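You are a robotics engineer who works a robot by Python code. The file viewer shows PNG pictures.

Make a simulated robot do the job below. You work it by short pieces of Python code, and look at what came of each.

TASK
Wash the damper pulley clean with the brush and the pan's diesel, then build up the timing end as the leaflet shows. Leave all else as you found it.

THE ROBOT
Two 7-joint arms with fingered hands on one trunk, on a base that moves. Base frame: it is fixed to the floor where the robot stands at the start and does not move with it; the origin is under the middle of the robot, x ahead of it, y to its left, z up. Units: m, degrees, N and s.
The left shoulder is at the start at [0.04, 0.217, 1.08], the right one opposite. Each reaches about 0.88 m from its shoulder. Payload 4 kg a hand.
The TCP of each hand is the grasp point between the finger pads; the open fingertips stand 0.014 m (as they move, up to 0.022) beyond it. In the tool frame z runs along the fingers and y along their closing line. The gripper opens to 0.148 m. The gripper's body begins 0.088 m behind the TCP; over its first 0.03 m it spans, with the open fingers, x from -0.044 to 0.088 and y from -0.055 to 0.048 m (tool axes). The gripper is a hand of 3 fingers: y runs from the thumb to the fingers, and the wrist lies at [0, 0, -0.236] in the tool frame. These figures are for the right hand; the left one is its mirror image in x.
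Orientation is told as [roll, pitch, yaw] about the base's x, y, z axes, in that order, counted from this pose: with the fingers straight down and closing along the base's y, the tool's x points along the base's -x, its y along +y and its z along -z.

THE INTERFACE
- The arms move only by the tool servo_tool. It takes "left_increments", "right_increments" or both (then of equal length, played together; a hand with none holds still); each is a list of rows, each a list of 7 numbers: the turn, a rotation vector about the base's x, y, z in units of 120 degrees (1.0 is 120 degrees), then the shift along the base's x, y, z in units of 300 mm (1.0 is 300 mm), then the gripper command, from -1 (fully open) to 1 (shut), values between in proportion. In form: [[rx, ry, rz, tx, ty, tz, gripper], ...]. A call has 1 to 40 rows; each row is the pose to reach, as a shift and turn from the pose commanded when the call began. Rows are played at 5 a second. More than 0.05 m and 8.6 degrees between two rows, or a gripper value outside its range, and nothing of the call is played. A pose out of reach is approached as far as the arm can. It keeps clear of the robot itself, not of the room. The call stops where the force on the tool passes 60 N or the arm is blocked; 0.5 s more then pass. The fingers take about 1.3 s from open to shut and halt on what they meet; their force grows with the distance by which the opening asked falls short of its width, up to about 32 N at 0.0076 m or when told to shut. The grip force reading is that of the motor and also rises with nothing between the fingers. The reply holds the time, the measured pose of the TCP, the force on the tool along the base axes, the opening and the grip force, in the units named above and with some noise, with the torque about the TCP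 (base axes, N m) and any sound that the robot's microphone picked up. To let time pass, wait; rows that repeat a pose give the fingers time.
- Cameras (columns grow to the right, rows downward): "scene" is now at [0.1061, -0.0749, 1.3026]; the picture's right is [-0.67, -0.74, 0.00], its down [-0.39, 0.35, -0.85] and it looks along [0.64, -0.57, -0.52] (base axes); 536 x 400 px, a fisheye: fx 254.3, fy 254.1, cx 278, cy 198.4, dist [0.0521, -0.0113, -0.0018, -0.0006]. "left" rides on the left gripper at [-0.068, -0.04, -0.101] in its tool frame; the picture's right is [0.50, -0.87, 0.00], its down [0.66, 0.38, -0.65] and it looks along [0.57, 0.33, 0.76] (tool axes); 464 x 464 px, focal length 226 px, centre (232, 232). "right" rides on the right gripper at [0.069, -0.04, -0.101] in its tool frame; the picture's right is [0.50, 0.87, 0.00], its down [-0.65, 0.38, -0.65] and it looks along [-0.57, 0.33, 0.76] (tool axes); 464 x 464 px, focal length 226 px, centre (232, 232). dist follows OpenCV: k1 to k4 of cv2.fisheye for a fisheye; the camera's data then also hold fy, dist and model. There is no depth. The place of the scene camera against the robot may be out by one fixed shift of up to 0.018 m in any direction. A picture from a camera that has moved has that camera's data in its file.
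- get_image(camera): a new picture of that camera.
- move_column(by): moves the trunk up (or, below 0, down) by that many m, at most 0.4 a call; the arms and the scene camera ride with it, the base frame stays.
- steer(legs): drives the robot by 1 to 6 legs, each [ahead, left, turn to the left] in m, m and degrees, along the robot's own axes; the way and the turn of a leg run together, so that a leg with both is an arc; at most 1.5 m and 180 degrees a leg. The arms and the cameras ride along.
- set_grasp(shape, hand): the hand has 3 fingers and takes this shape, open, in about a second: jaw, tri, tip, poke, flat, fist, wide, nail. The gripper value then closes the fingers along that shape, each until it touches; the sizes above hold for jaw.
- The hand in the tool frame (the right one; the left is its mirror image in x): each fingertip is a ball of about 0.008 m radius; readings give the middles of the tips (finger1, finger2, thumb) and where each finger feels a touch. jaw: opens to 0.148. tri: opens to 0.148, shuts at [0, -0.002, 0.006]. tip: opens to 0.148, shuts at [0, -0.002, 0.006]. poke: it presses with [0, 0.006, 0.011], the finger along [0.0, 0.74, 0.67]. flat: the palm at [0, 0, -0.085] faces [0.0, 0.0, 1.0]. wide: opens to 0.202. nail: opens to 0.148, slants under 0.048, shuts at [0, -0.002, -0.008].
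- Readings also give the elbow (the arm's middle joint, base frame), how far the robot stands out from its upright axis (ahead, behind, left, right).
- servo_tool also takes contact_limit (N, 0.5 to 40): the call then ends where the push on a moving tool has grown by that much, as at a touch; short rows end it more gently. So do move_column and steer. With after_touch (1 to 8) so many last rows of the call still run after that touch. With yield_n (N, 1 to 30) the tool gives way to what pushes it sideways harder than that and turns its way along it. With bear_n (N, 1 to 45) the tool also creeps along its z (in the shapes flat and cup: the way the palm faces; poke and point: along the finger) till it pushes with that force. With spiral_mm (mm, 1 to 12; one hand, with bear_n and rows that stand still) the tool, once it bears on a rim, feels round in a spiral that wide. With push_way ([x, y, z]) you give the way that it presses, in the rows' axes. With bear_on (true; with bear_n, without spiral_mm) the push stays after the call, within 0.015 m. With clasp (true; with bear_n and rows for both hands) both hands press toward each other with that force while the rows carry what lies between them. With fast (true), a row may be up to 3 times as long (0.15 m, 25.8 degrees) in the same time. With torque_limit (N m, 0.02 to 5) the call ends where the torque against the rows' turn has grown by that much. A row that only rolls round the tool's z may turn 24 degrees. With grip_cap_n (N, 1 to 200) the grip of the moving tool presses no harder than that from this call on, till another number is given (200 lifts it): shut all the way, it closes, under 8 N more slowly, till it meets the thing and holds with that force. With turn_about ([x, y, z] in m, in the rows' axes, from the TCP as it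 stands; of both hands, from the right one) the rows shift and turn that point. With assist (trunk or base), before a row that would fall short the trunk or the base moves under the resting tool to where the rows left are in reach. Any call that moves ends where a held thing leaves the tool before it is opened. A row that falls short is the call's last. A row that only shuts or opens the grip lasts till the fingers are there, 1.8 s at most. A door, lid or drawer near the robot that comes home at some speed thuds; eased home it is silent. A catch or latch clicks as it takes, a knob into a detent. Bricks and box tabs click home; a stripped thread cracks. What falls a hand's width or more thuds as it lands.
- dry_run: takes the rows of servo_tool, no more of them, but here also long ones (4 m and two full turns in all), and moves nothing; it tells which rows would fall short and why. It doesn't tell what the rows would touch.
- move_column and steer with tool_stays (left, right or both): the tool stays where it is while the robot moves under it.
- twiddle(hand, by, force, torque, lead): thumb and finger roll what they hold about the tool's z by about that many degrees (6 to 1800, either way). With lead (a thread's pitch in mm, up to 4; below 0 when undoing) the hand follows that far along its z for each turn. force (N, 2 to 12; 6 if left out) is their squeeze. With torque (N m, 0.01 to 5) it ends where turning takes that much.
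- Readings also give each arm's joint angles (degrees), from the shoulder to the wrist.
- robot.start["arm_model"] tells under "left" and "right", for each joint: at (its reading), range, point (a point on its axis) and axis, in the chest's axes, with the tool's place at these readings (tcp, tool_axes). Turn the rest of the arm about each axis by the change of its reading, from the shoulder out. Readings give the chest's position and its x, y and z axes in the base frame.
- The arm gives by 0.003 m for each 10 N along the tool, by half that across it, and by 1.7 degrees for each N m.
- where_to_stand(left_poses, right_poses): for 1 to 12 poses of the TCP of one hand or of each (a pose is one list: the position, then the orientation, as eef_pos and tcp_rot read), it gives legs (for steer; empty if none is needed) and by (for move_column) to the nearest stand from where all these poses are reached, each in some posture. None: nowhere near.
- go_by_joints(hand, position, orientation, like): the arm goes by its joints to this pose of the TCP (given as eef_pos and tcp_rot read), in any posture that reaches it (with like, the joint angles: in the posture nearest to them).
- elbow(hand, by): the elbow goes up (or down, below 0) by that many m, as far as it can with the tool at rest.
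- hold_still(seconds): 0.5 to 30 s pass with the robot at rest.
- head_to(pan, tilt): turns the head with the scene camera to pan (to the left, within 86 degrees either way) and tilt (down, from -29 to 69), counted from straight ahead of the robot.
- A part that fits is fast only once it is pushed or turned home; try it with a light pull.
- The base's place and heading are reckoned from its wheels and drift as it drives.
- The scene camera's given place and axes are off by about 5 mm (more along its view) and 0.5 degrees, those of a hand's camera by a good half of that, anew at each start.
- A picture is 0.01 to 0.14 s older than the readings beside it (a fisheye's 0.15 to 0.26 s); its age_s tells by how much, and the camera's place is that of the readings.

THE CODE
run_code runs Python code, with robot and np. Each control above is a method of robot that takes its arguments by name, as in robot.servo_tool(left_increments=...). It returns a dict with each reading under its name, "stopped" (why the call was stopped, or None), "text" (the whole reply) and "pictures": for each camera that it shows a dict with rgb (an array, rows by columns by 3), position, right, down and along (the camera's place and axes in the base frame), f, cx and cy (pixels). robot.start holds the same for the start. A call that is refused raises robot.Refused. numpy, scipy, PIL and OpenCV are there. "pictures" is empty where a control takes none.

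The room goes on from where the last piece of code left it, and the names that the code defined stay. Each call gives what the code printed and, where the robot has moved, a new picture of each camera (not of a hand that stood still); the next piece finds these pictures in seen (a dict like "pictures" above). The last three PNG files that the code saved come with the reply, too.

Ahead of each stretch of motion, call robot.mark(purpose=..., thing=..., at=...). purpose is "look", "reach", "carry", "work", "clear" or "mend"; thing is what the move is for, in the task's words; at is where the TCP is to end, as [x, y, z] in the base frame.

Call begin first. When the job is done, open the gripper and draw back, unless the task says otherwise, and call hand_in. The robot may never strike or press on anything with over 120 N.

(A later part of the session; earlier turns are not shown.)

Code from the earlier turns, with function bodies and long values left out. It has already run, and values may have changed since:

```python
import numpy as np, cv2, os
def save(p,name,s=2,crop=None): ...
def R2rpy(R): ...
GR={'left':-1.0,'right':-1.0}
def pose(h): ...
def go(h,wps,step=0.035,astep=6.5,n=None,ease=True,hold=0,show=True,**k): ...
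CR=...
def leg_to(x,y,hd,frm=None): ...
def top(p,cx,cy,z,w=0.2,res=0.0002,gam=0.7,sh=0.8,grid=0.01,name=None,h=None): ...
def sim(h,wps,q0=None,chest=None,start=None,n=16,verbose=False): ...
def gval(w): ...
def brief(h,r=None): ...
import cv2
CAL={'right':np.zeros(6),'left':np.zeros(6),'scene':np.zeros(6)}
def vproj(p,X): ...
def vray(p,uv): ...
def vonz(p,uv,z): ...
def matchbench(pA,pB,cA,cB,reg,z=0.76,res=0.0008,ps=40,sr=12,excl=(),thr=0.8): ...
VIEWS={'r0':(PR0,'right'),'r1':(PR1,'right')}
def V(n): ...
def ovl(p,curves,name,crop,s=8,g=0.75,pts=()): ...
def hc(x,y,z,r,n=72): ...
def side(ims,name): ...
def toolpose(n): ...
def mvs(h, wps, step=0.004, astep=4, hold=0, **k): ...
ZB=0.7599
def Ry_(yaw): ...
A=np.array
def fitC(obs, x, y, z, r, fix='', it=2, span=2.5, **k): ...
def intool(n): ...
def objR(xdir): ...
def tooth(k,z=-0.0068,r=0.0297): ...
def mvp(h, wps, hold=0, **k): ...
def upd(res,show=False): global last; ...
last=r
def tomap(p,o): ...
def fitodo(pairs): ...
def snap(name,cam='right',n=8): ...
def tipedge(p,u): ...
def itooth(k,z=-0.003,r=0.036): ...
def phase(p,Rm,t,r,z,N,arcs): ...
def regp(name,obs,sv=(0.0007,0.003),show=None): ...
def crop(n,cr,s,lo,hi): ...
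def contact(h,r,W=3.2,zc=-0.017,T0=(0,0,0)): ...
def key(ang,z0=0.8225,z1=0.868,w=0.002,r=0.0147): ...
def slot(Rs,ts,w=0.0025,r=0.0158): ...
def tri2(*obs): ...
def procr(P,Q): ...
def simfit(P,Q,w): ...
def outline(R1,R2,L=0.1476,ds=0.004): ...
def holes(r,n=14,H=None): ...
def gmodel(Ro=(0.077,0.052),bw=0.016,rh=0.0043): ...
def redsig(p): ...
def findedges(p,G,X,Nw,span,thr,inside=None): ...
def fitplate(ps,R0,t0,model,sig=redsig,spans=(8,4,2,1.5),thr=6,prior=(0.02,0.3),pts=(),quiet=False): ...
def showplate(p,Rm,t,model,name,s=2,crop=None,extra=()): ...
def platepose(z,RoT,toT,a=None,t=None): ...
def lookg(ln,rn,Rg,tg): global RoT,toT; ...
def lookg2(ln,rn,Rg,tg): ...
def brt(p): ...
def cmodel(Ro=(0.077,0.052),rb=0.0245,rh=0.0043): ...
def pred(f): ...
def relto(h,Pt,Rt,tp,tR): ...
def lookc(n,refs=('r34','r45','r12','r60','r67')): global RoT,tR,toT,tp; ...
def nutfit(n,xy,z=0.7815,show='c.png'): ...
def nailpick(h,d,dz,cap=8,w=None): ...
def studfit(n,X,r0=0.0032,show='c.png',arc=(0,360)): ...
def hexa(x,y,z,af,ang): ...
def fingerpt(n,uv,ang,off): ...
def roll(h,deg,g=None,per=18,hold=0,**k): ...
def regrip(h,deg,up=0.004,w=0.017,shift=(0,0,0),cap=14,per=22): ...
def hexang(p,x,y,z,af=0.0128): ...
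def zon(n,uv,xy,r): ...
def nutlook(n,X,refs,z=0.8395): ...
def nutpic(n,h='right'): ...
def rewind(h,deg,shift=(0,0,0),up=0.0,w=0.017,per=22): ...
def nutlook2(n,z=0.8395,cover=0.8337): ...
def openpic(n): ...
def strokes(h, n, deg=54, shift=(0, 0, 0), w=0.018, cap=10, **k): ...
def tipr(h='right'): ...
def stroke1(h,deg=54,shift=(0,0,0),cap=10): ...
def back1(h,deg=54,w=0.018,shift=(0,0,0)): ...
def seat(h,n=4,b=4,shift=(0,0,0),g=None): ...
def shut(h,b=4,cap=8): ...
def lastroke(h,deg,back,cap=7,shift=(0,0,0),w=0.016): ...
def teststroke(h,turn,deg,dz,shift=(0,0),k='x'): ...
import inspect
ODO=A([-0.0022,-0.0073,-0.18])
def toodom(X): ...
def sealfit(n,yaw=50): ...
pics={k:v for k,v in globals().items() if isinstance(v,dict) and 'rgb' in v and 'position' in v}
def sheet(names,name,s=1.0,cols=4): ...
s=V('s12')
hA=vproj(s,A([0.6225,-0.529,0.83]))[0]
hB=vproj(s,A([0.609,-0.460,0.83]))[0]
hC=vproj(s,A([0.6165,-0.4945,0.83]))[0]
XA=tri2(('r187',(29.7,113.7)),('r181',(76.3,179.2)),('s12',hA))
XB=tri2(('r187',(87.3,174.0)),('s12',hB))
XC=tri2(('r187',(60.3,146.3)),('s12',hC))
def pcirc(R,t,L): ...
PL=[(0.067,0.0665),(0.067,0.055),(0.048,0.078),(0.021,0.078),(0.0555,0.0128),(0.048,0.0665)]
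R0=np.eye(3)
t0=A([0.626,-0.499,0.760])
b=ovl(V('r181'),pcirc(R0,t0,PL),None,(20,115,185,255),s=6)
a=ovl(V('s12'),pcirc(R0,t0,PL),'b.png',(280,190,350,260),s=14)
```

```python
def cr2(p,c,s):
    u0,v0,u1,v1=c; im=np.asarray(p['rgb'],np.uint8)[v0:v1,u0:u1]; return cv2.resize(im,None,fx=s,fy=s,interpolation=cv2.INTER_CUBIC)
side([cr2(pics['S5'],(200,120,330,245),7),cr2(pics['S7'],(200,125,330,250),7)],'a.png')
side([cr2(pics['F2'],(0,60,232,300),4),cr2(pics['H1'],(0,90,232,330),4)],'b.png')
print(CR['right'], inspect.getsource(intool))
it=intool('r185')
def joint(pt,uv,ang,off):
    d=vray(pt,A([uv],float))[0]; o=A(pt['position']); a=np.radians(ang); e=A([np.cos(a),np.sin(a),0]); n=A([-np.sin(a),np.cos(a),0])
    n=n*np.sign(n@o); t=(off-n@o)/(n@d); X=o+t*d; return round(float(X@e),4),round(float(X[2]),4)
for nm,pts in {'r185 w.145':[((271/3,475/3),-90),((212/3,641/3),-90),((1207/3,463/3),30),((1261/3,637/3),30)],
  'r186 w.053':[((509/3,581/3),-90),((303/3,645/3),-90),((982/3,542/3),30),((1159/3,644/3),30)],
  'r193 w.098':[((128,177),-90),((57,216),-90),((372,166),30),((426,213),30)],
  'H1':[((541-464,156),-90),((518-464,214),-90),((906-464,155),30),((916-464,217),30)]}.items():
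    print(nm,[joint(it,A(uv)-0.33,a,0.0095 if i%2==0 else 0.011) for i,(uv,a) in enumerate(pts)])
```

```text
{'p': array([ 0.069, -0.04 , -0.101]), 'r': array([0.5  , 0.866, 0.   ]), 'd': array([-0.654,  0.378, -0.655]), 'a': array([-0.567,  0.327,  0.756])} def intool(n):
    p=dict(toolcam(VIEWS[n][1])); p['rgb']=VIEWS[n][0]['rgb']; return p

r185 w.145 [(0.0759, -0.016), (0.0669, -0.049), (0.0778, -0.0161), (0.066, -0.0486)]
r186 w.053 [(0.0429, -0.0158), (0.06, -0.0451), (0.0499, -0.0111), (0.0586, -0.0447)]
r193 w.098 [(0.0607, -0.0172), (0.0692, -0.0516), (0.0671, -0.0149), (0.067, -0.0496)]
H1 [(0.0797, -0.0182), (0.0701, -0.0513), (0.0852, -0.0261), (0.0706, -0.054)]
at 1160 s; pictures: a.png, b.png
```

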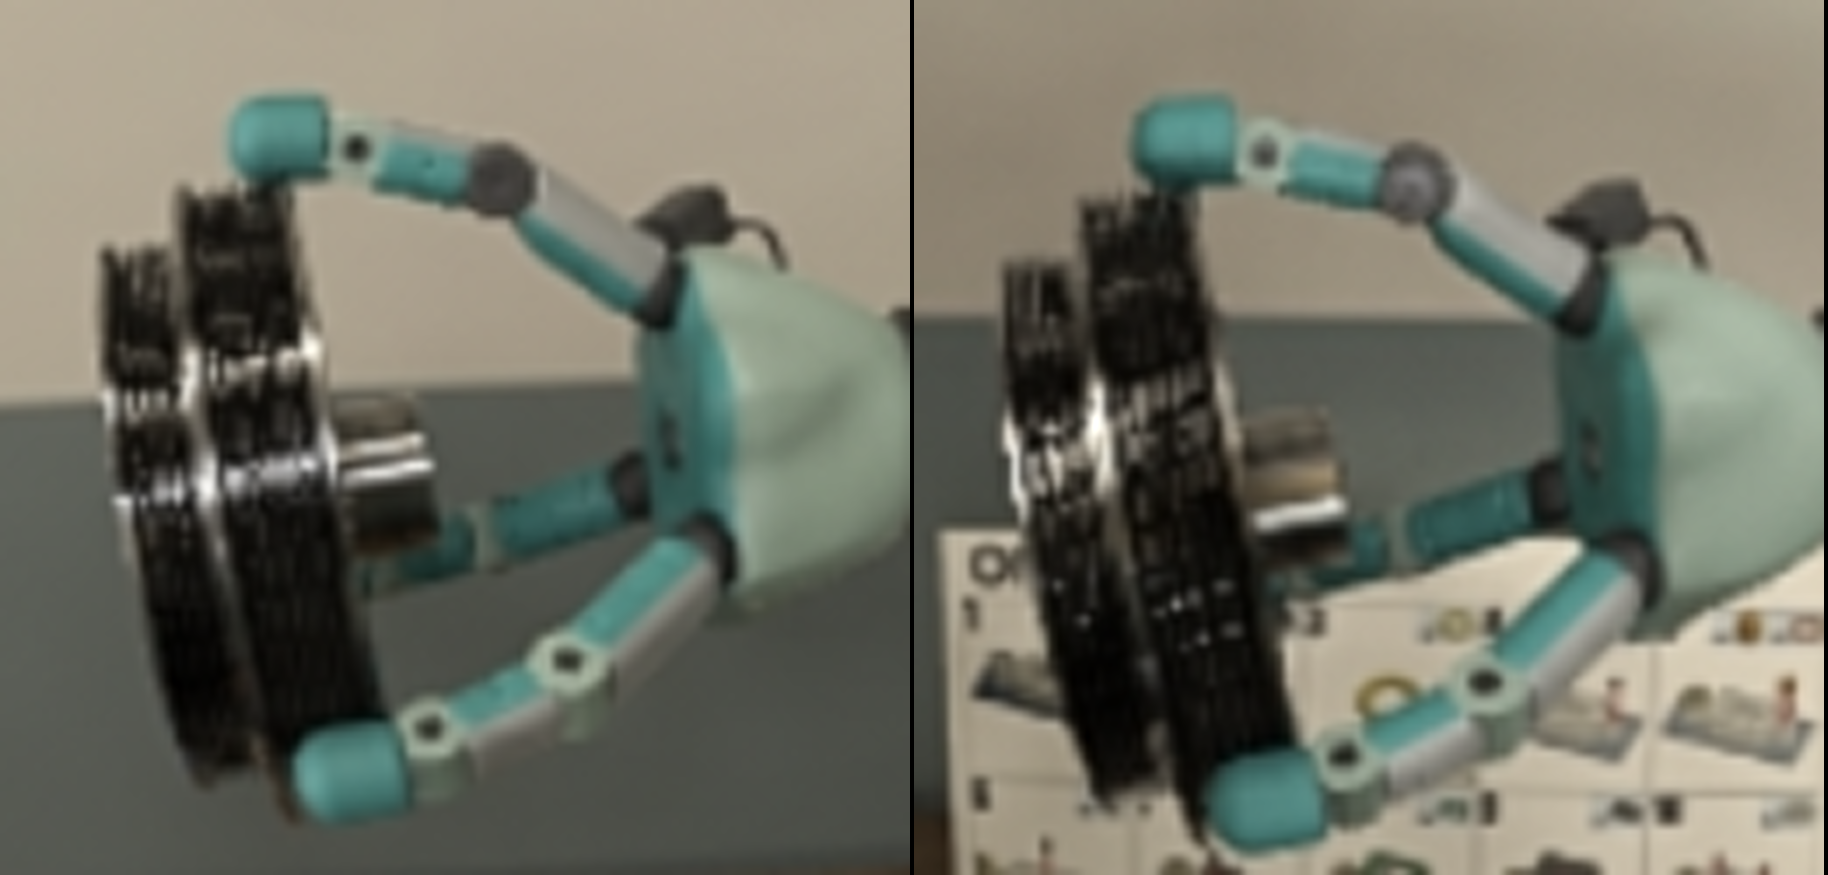

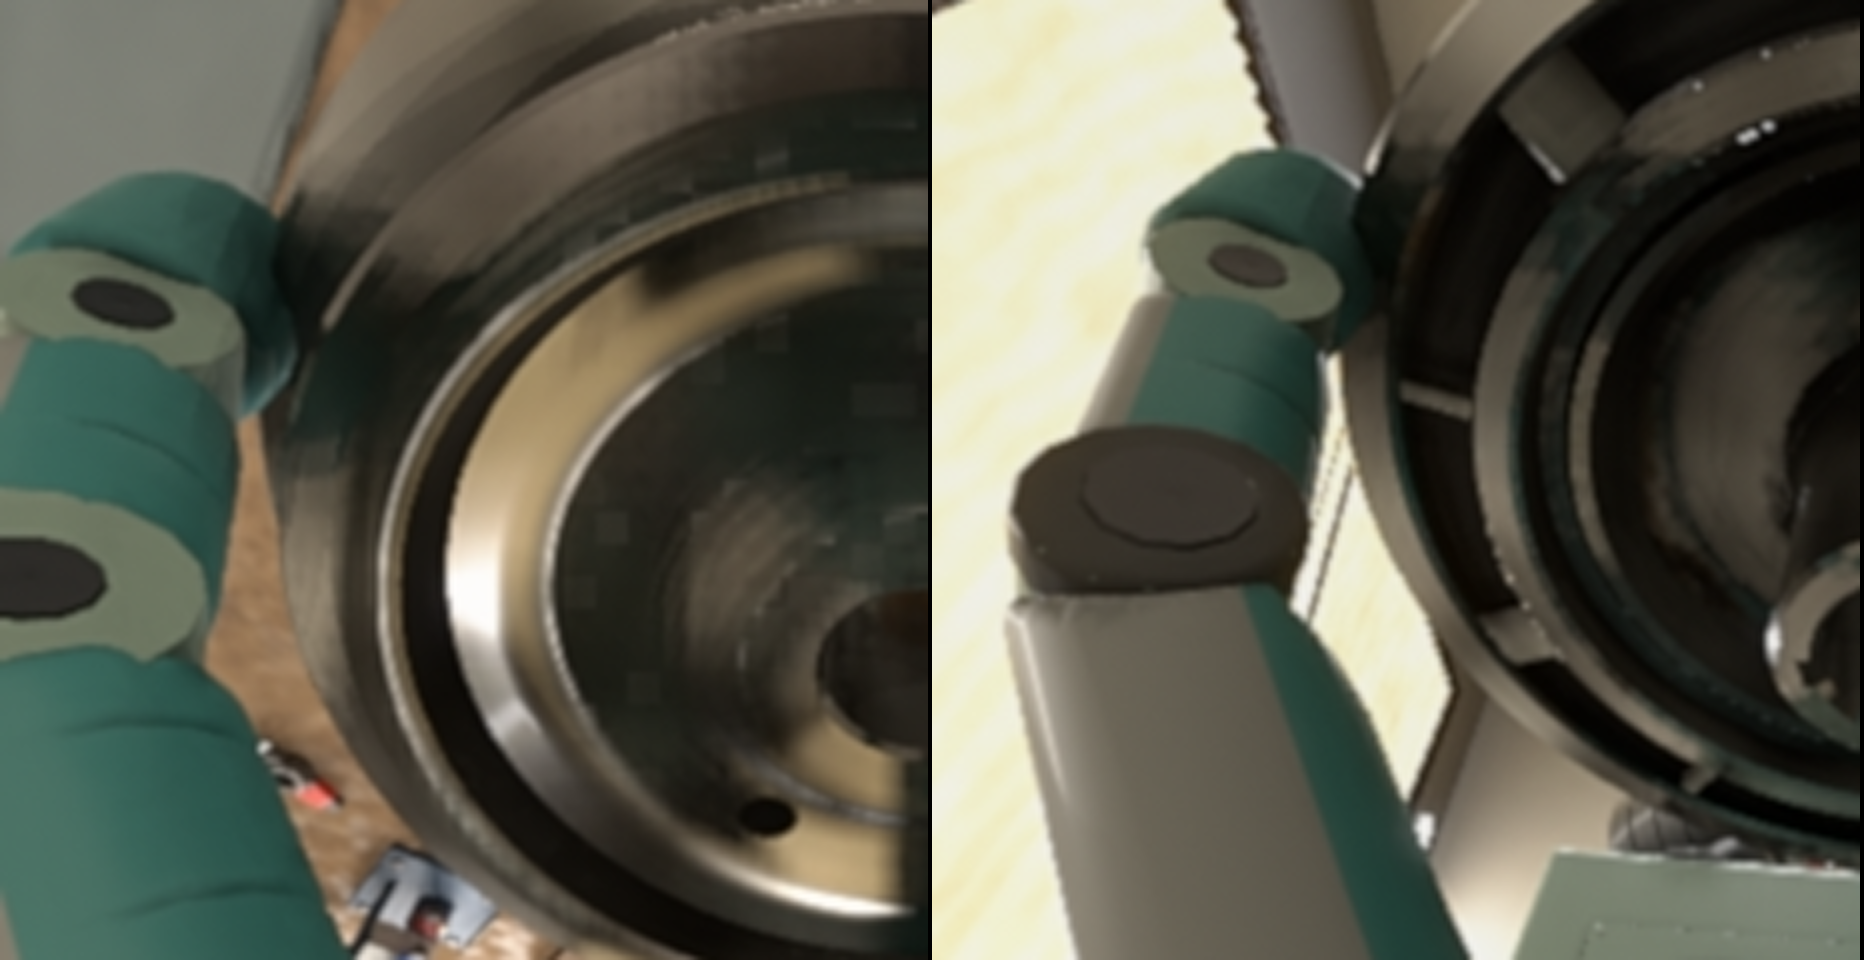

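```python
robot.mark(purpose='reach',thing='damper pulley',at=[0.626,-0.499,0.825])
wps=[(A([0.404,0.66,0.955]),(0,0,50),gval(0.115)),(A([0.397,0.36,0.96]),(0,0,50),gval(0.141))]
sim('right',wps)
r=go('right',wps,step=0.04,show=False); brief('right')
if not r['stopped']:
    f=last['robot x, y, heading']; legs=[]
    for p in [(-0.04,0.33,0),(-0.04,-0.12,0),(0.05,-0.20,0)]: legs.append(leg_to(*p,frm=f)); f=p
    print(np.round(legs,3),last['stands out'])
    r=robot.steer(legs=legs); upd(r,False); print(r['stopped'],r['robot x, y, heading']); brief('right')
ODO_case=ODO.copy(); ODO=A([0.,0.,0.])
snap('r194'); snap('s15','scene')
a=ovl(V('r194'),pcirc(R0,t0,PL),None,(0,40,200,260),s=4); b=ovl(V('s15'),pcirc(R0,t0,PL),None,(280,170,380,270),s=9)
side([a,b],'a.png')
```

```text
right end q [  75.   53.  -89.  135.  110. -107.  -25.] el [0.326 0.09  1.211] short 0.0 {'leaflet': 0.795, 'post': 0.292, 'pattern': 0.215}
t 1163.1 stop: None | right [0.3942, 0.3623, 0.9571] [0.0, 0.0, 50.4] F [-0.6, -0.3, -0.6] T [-0.03, -0.03, 0.02] w 0.1408 gf 0.0
   tips [[0.0676, 0.0389, 0.006], [-0.0685, 0.039, 0.0057], [0.0002, -0.0789, 0.006]] right no touch
[[-0.096 -0.247  0.2  ]
 [ 0.    -0.45   0.   ]
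 [ 0.09  -0.08   0.   ]] [0.416, 0.276, 0.645, 0.551]
None [0.0463, -0.1891, 0.2]
t 1169.1 stop: None | right [0.3881, -0.4036, 0.9587] [-0.2, 0.1, 50.9] F [-0.9, -0.8, 0.4] T [0.01, -0.01, -0.02] w 0.1408 gf 0.1
   tips [[0.0676, 0.0389, 0.006], [-0.0685, 0.039, 0.0057], [0.0002, -0.0789, 0.006]] right no touch
at 1169 s; pictures: scene, right, left, a.png
```

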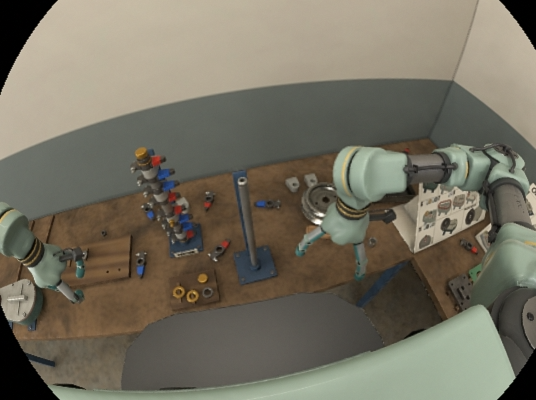

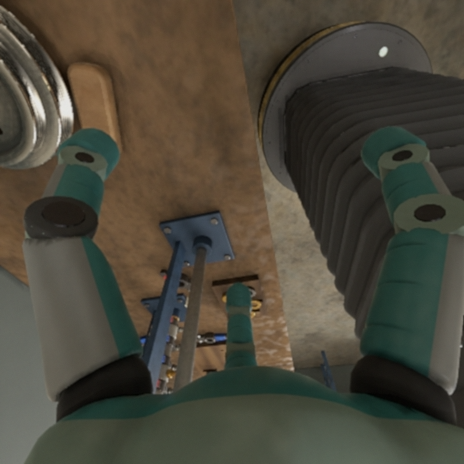

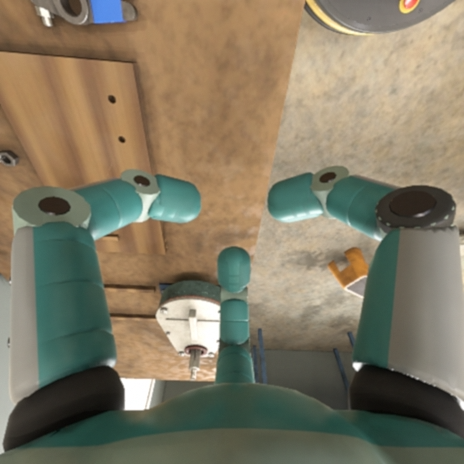

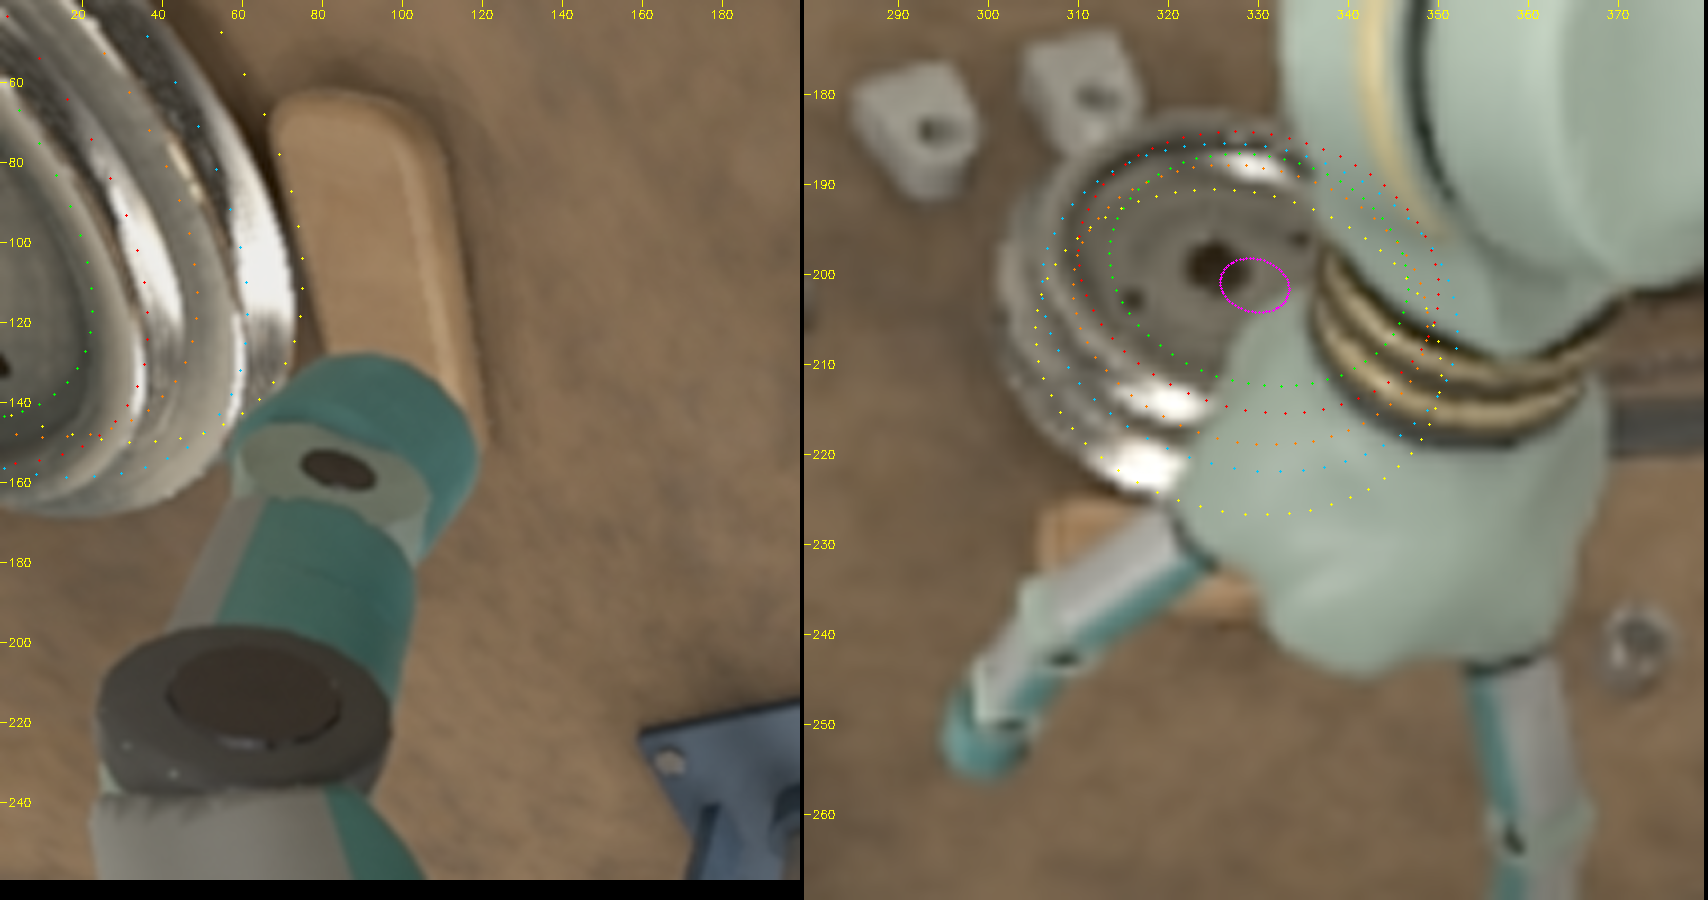

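```python
pc=vonz(V('s15'),A([[325.3,199.0]]),0.8158)[0]; print(pc)
wps=[(A([0.55,-0.46,0.925]),(0,0,50),gval(0.141)),(A([pc[0],pc[1],0.865]),(0,0,50),gval(0.141))]
sim('right',wps)
r=go('right',wps,step=0.035,show=False); brief('right')
snap('r195'); p=V('r195'); tp=toolpose('r195'); print(tp[0])
t1=A([pc[0],pc[1],0.760])
a=ovl(p,pcirc(R0,t1,PL),'a.png',(110,60,370,300),s=5)
```

```text
[ 0.6379 -0.4879  0.8158]
right end q [ 67.  35. -77.  62. 103. -97. -83.] el [ 0.382 -0.587  1.153] short 0.0 {'leaflet': 0.148, 'post': 0.127, 'pattern': 0.377}
t 1171.7 stop: None | right [0.6395, -0.4905, 0.8644] [0.4, -0.1, 50.0] F [-0.3, 0.4, 0.0] T [0.0, 0.03, -0.03] w 0.1408 gf 0.1
   tips [[0.0671, 0.0386, 0.0065], [-0.0685, 0.039, 0.0057], [0.0002, -0.0789, 0.006]] right no touch
[ 0.6385 -0.4901  0.8654]
at 1172 s; pictures: scene, right, a.png
```

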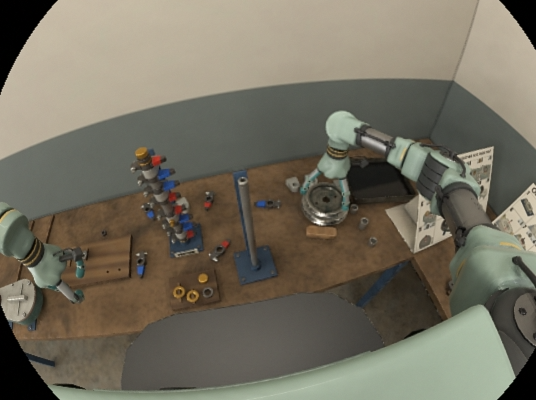

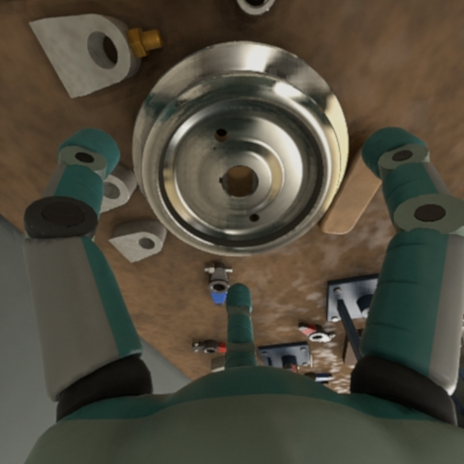

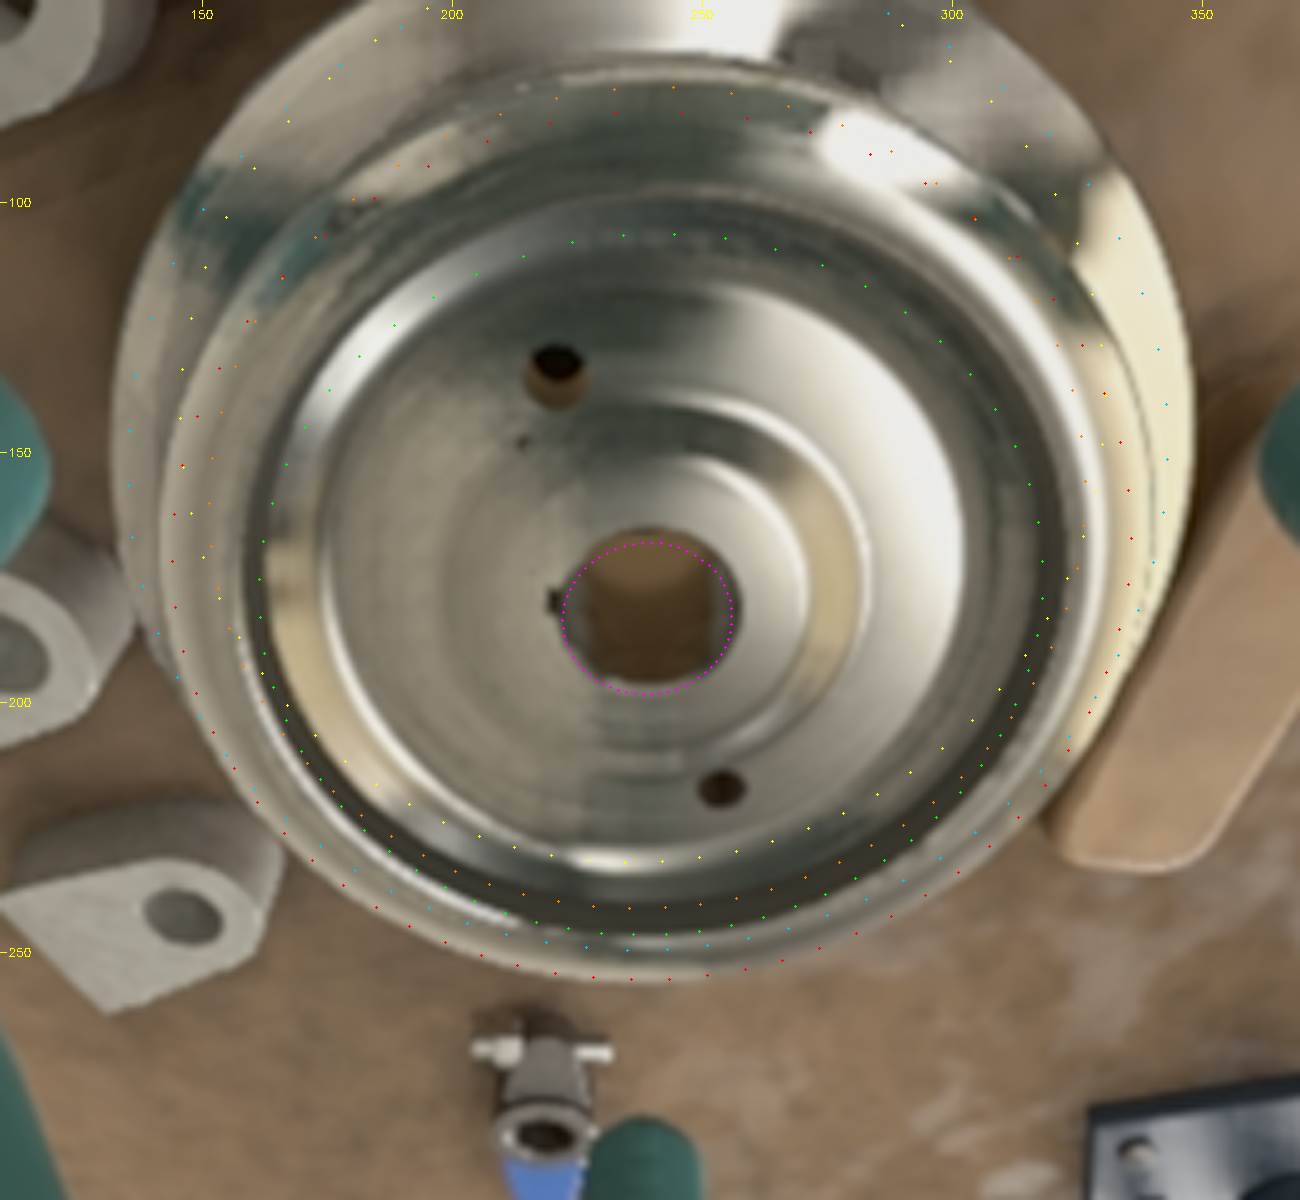

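```python
p=V('r195')
hs=vonz(p,A([[110+557/5-.5,60+376/5-.5],[110+722/5-.5,60+788/5-.5]]),0.8155); print(hs,np.linalg.norm(hs[0]-hs[1]),hs.mean(0))
c=hs.mean(0)
b=fitC([(p,(0,360))],c[0],c[1],0.8165,0.0135,fix='z',span=3); print('bore',b)
o=fitC([(p,(0,360))],b[0][0],b[0][1],0.827,0.0695,fix='z',span=4); print('top outer',o)
o2=fitC([(p,(170,350))],b[0][0],b[0][1],0.808,0.081,fix='z',span=4); print('big outer',o2)
# link to earlier stance through the bench
for n in ('r181','r187','r182','r185'):
    m=matchbench(VIEWS['r195'][0],VIEWS[n][0],CAL['right'],CAL['right'],(0.35,0.8,-0.7,-0.2),ps=28,sr=24,excl=())
    if len(m)>3:
        d=(vonz(V(n),m[:,2:4],ZB)-vonz(p,m[:,0:2],ZB))[:,:2]; print(n,len(m),np.median(d,0),d.std(0))
snap('s16','scene')
a=top(p,b[0][0],b[0][1],0.8165,w=0.05,res=0.00005,name='a.png')
a=top(p,b[0][0],b[0][1],0.827,w=0.18,res=0.00015,name='b.png')
```

```text
[[ 0.6437 -0.5256  0.8155]
 [ 0.6304 -0.4545  0.8155]] 0.07227286562180867 [ 0.6371 -0.49    0.8155]
bore (array([ 0.6371, -0.4897,  0.8165,  0.0138]), [60], 0.1)
top outer (array([ 0.6371, -0.4889,  0.827 ,  0.0686]), [62], 0.15)
big outer (array([ 0.6372, -0.489 ,  0.808 ,  0.0805]), [60], 0.11)
r181 63 [-0.0107 -0.0101] [0.0044 0.0037]
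r187 19 [-0.0094 -0.0076] [0.0009 0.0006]
r182 17 [-0.0085 -0.0099] [0.0022 0.0043]
r185 10 [-0.0096 -0.0101] [0.0023 0.0059]
at 1172 s; pictures: a.png, b.png
```

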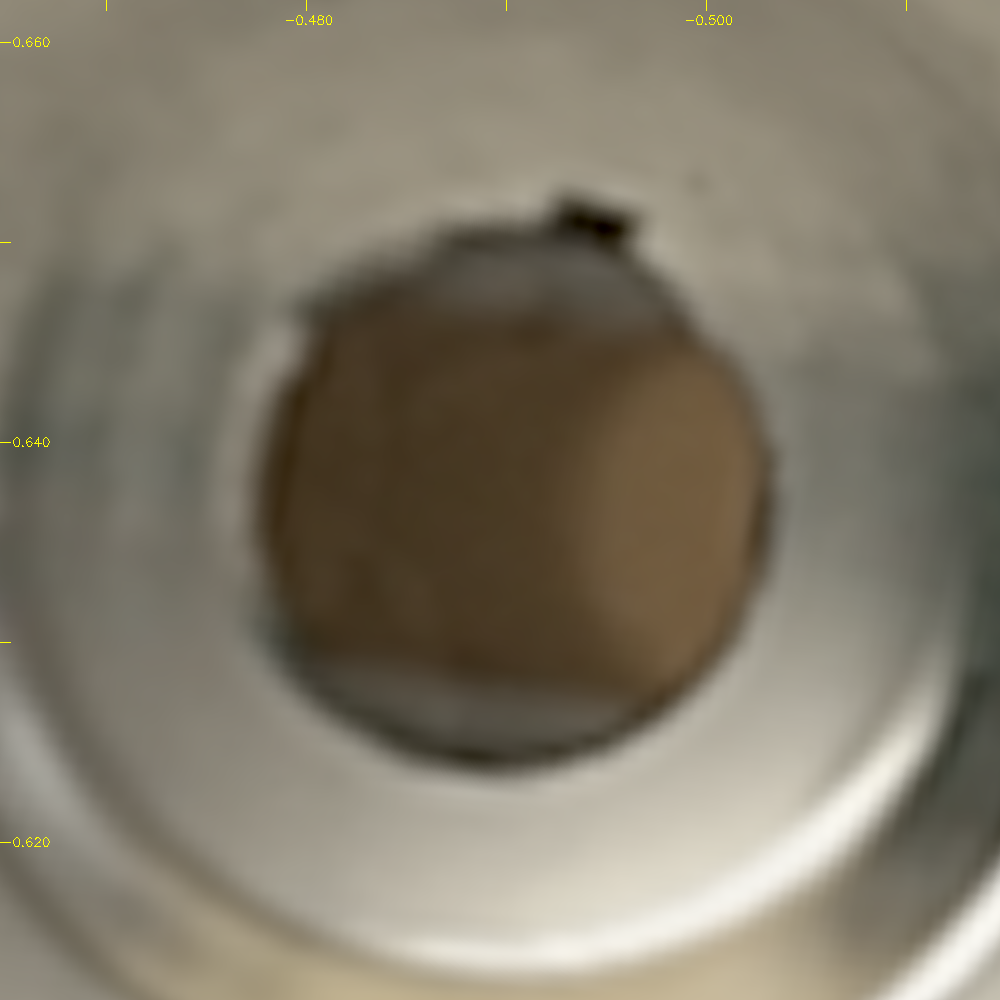

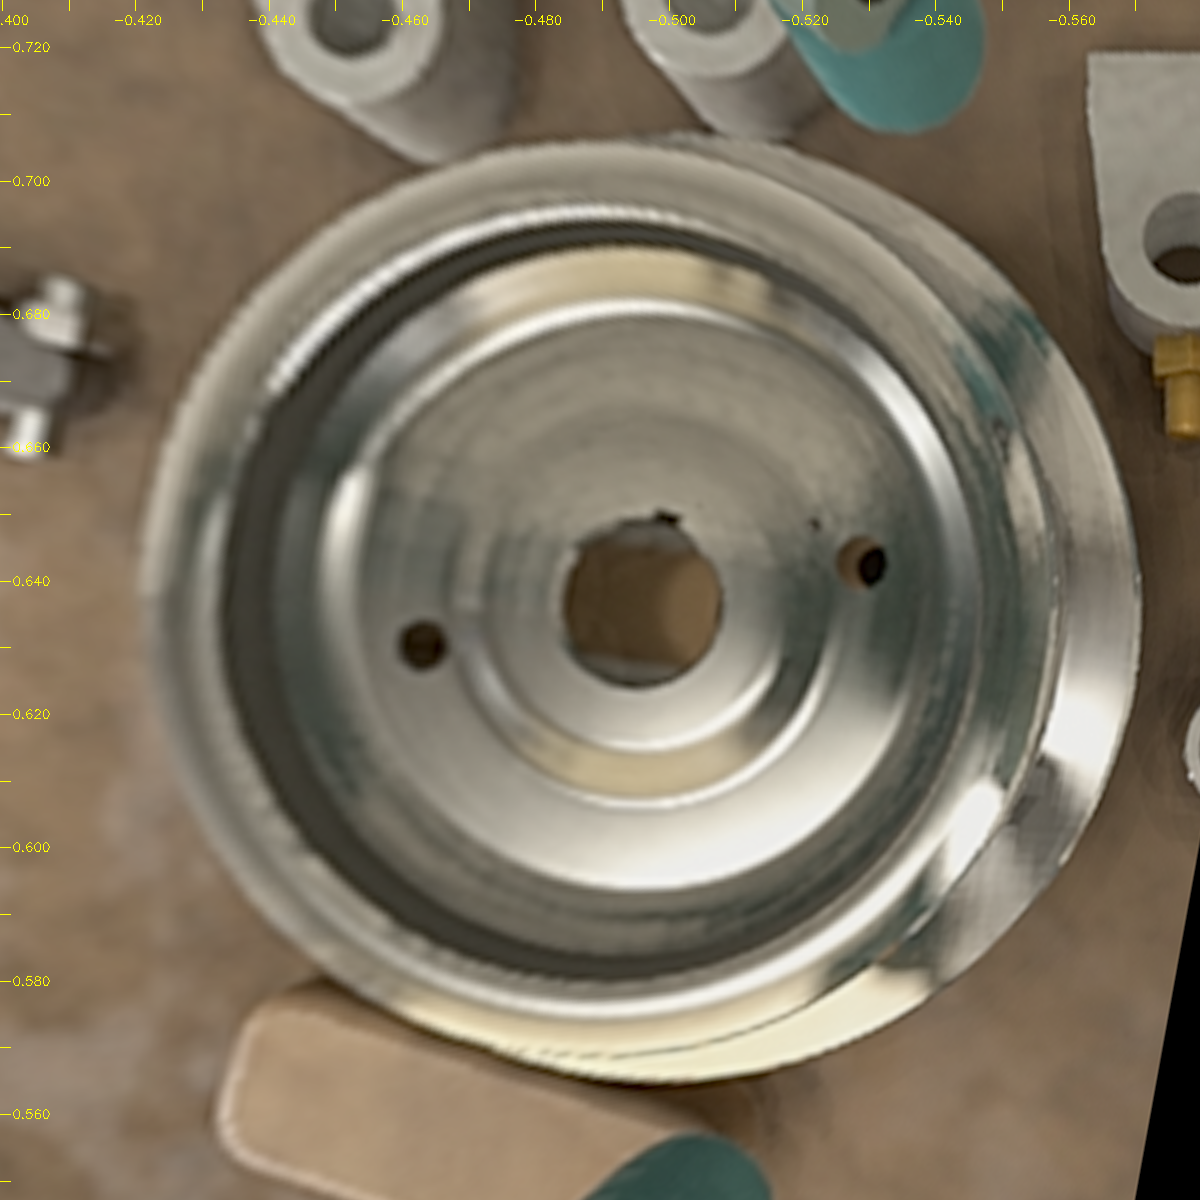

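```python
tp=toolpose('r195'); d=A([0.6371,-0.4890])-tp[0][:2]; print(d,R2rpy(pose('right')[1]))
r=mvp('right',[((d[0],d[1],-0.012),(-0.3,-0.1,0),-1,0.006),((d[0],d[1],-0.034),(-0.3,-0.1,0),-1,0.008)]); brief('right')
r=mvs('right',[((0,0,-0.014),0,-1,0.002)],contact_limit=2.5); brief('right')
snap('r196'); p=V('r196'); tp=toolpose('r196'); print(tp[0])
print(fitC([(p,(0,360))],0.6371,-0.489,0.815,0.0138,fix='z',span=3),fitC([(p,(200,320))],0.6371,-0.489,0.827,0.0686,fix='zr',span=3))
save(p,'a.png',s=3)
```

```text
[-0.0014  0.0011] [ 0.4 -0.1 50. ]
t 1173.4 stop: None | right [0.6393, -0.4871, 0.8285] [0.0, 0.4, 49.8] F [-0.1, -0.3, -0.8] T [0.03, -0.03, 0.04] w 0.1474 gf 0.1
   tips [[0.0711, 0.0406, 0.0057], [-0.0707, 0.0408, 0.0051], [0.0005, -0.0818, 0.0054]] right no touch
t 1175.3 stop: stopped in row 7 (right hand): the force on the tool changed by as much as was asked; the commanded pose now lies on the row's line, as far along as the tool got | right [0.6394, -0.4889, 0.8201] [0.0, 0.5, 50.0] F [0.0, 0.4, 0.3] T [-0.05, 0.01, -0.02] w 0.1471 gf 0.1
   tips [[0.0711, 0.0406, 0.0057], [-0.0707, 0.0408, 0.0051], [0.0005, -0.0818, 0.0054]] right_touch: [[0.0703, 0.0404, 0.0123], -, -]
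   | stopped in row 7 (right hand): the force on the tool changed by as much as was asked; the commanded pose now lies on the row's line, as far along as the tool got
[ 0.6388 -0.4868  0.8213]
(array([ 0.637 , -0.488 ,  0.815 ,  0.0133]), [58], 0.14) (array([ 0.6373, -0.4883,  0.827 ,  0.0686]), [57], 0.1)
at 1175 s; pictures: scene, right, a.png
```

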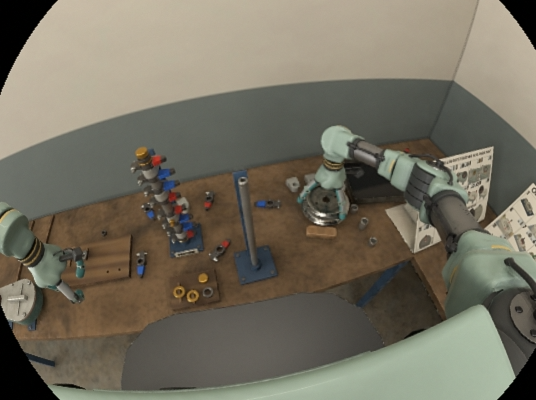

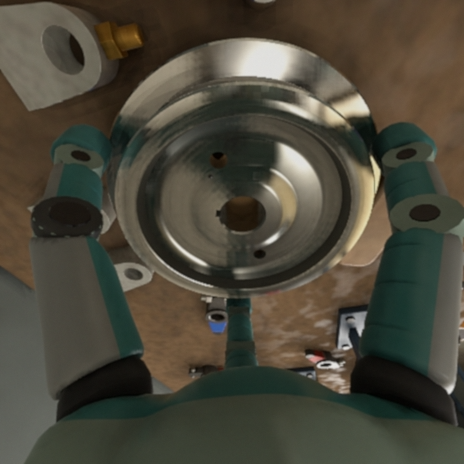

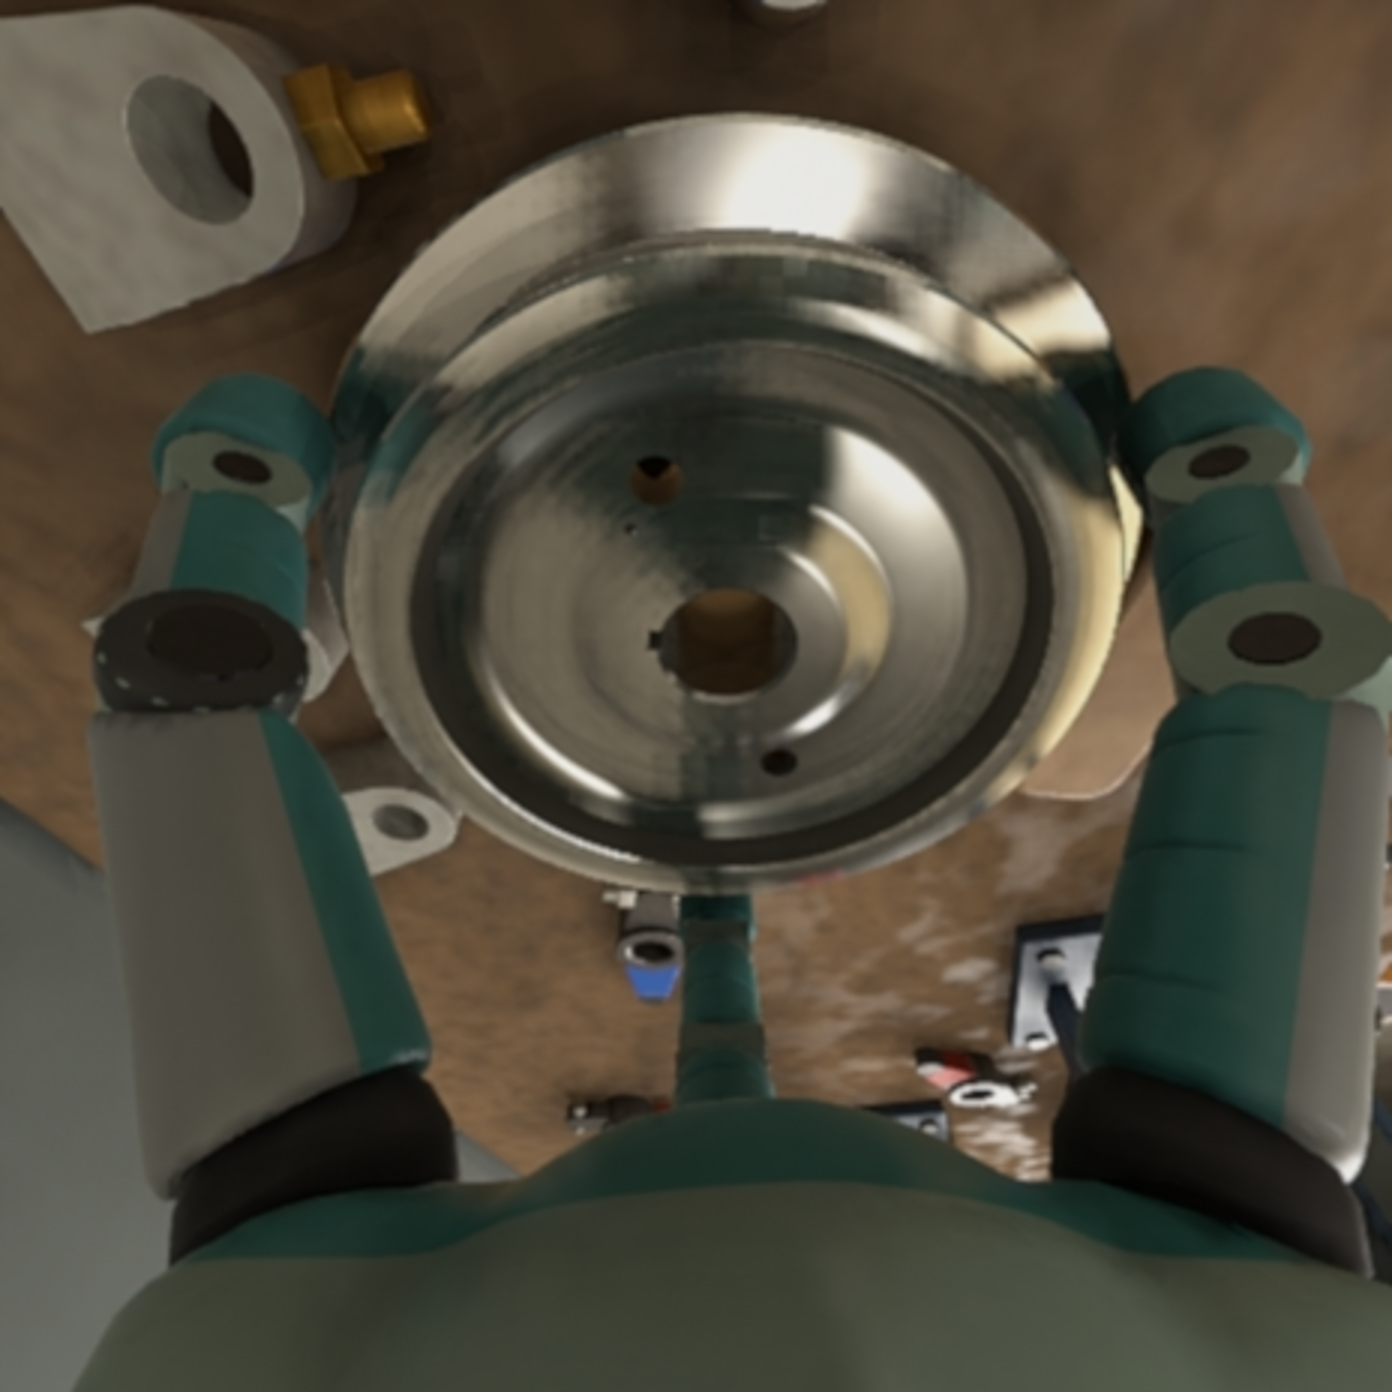

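```python
sx,sy,sz=-0.0016/0.3,-0.0012/0.3,0.0003/0.3
rv=A([0,-0.4,0])/120
rows=[[*rv,sx,sy,sz,-1],[*rv,sx,sy,sz,gval(0.14)],[*rv,sx,sy,sz,gval(0.132)]]+[[*rv,sx,sy,sz,1]]*4
r=robot.servo_tool(right_increments=rows,grip_cap_n=200); upd(r,False); GR['right']=1; brief('right')
print([l for l in r['text'].split('\n') if 'mean' in l or 'squeeze' in l or 'heard' in l])
snap('r197'); p=V('r197'); tp=toolpose('r197'); print(tp[0])
print(fitC([(p,(0,360))],0.6371,-0.489,0.815,0.0138,fix='z',span=3),fitC([(p,(200,320))],0.6371,-0.489,0.827,0.0686,fix='zr',span=3))
save(p,'a.png',s=3)
```

```text
t 1177.7 stop: None | right [0.6381, -0.4879, 0.8236] [-0.1, 0.0, 49.7] F [-0.4, -0.3, 4.9] T [0.03, 0.28, -0.1] w 0.1384 gf 29.7
   tips [[0.0641, 0.0365, 0.0081], [-0.0625, 0.037, 0.0081], [0.0001, -0.0729, 0.0071]] right_touch: [[0.0665, 0.0358, 0.0112], [-0.0636, 0.041, 0.012], [0.0002, -0.0684, 0.0005]]
['left_mean force: [-0.11, -0.05, -0.02]', 'right_mean force: [0.02, 0.1, 4.63]']
[ 0.6368 -0.4885  0.8235]
(array([ 0.6366, -0.488 ,  0.815 ,  0.0141]), [50], 0.11) (array([ 0.6365, -0.4885,  0.827 ,  0.0686]), [53], 0.08)
at 1178 s; pictures: scene, right, a.png
```

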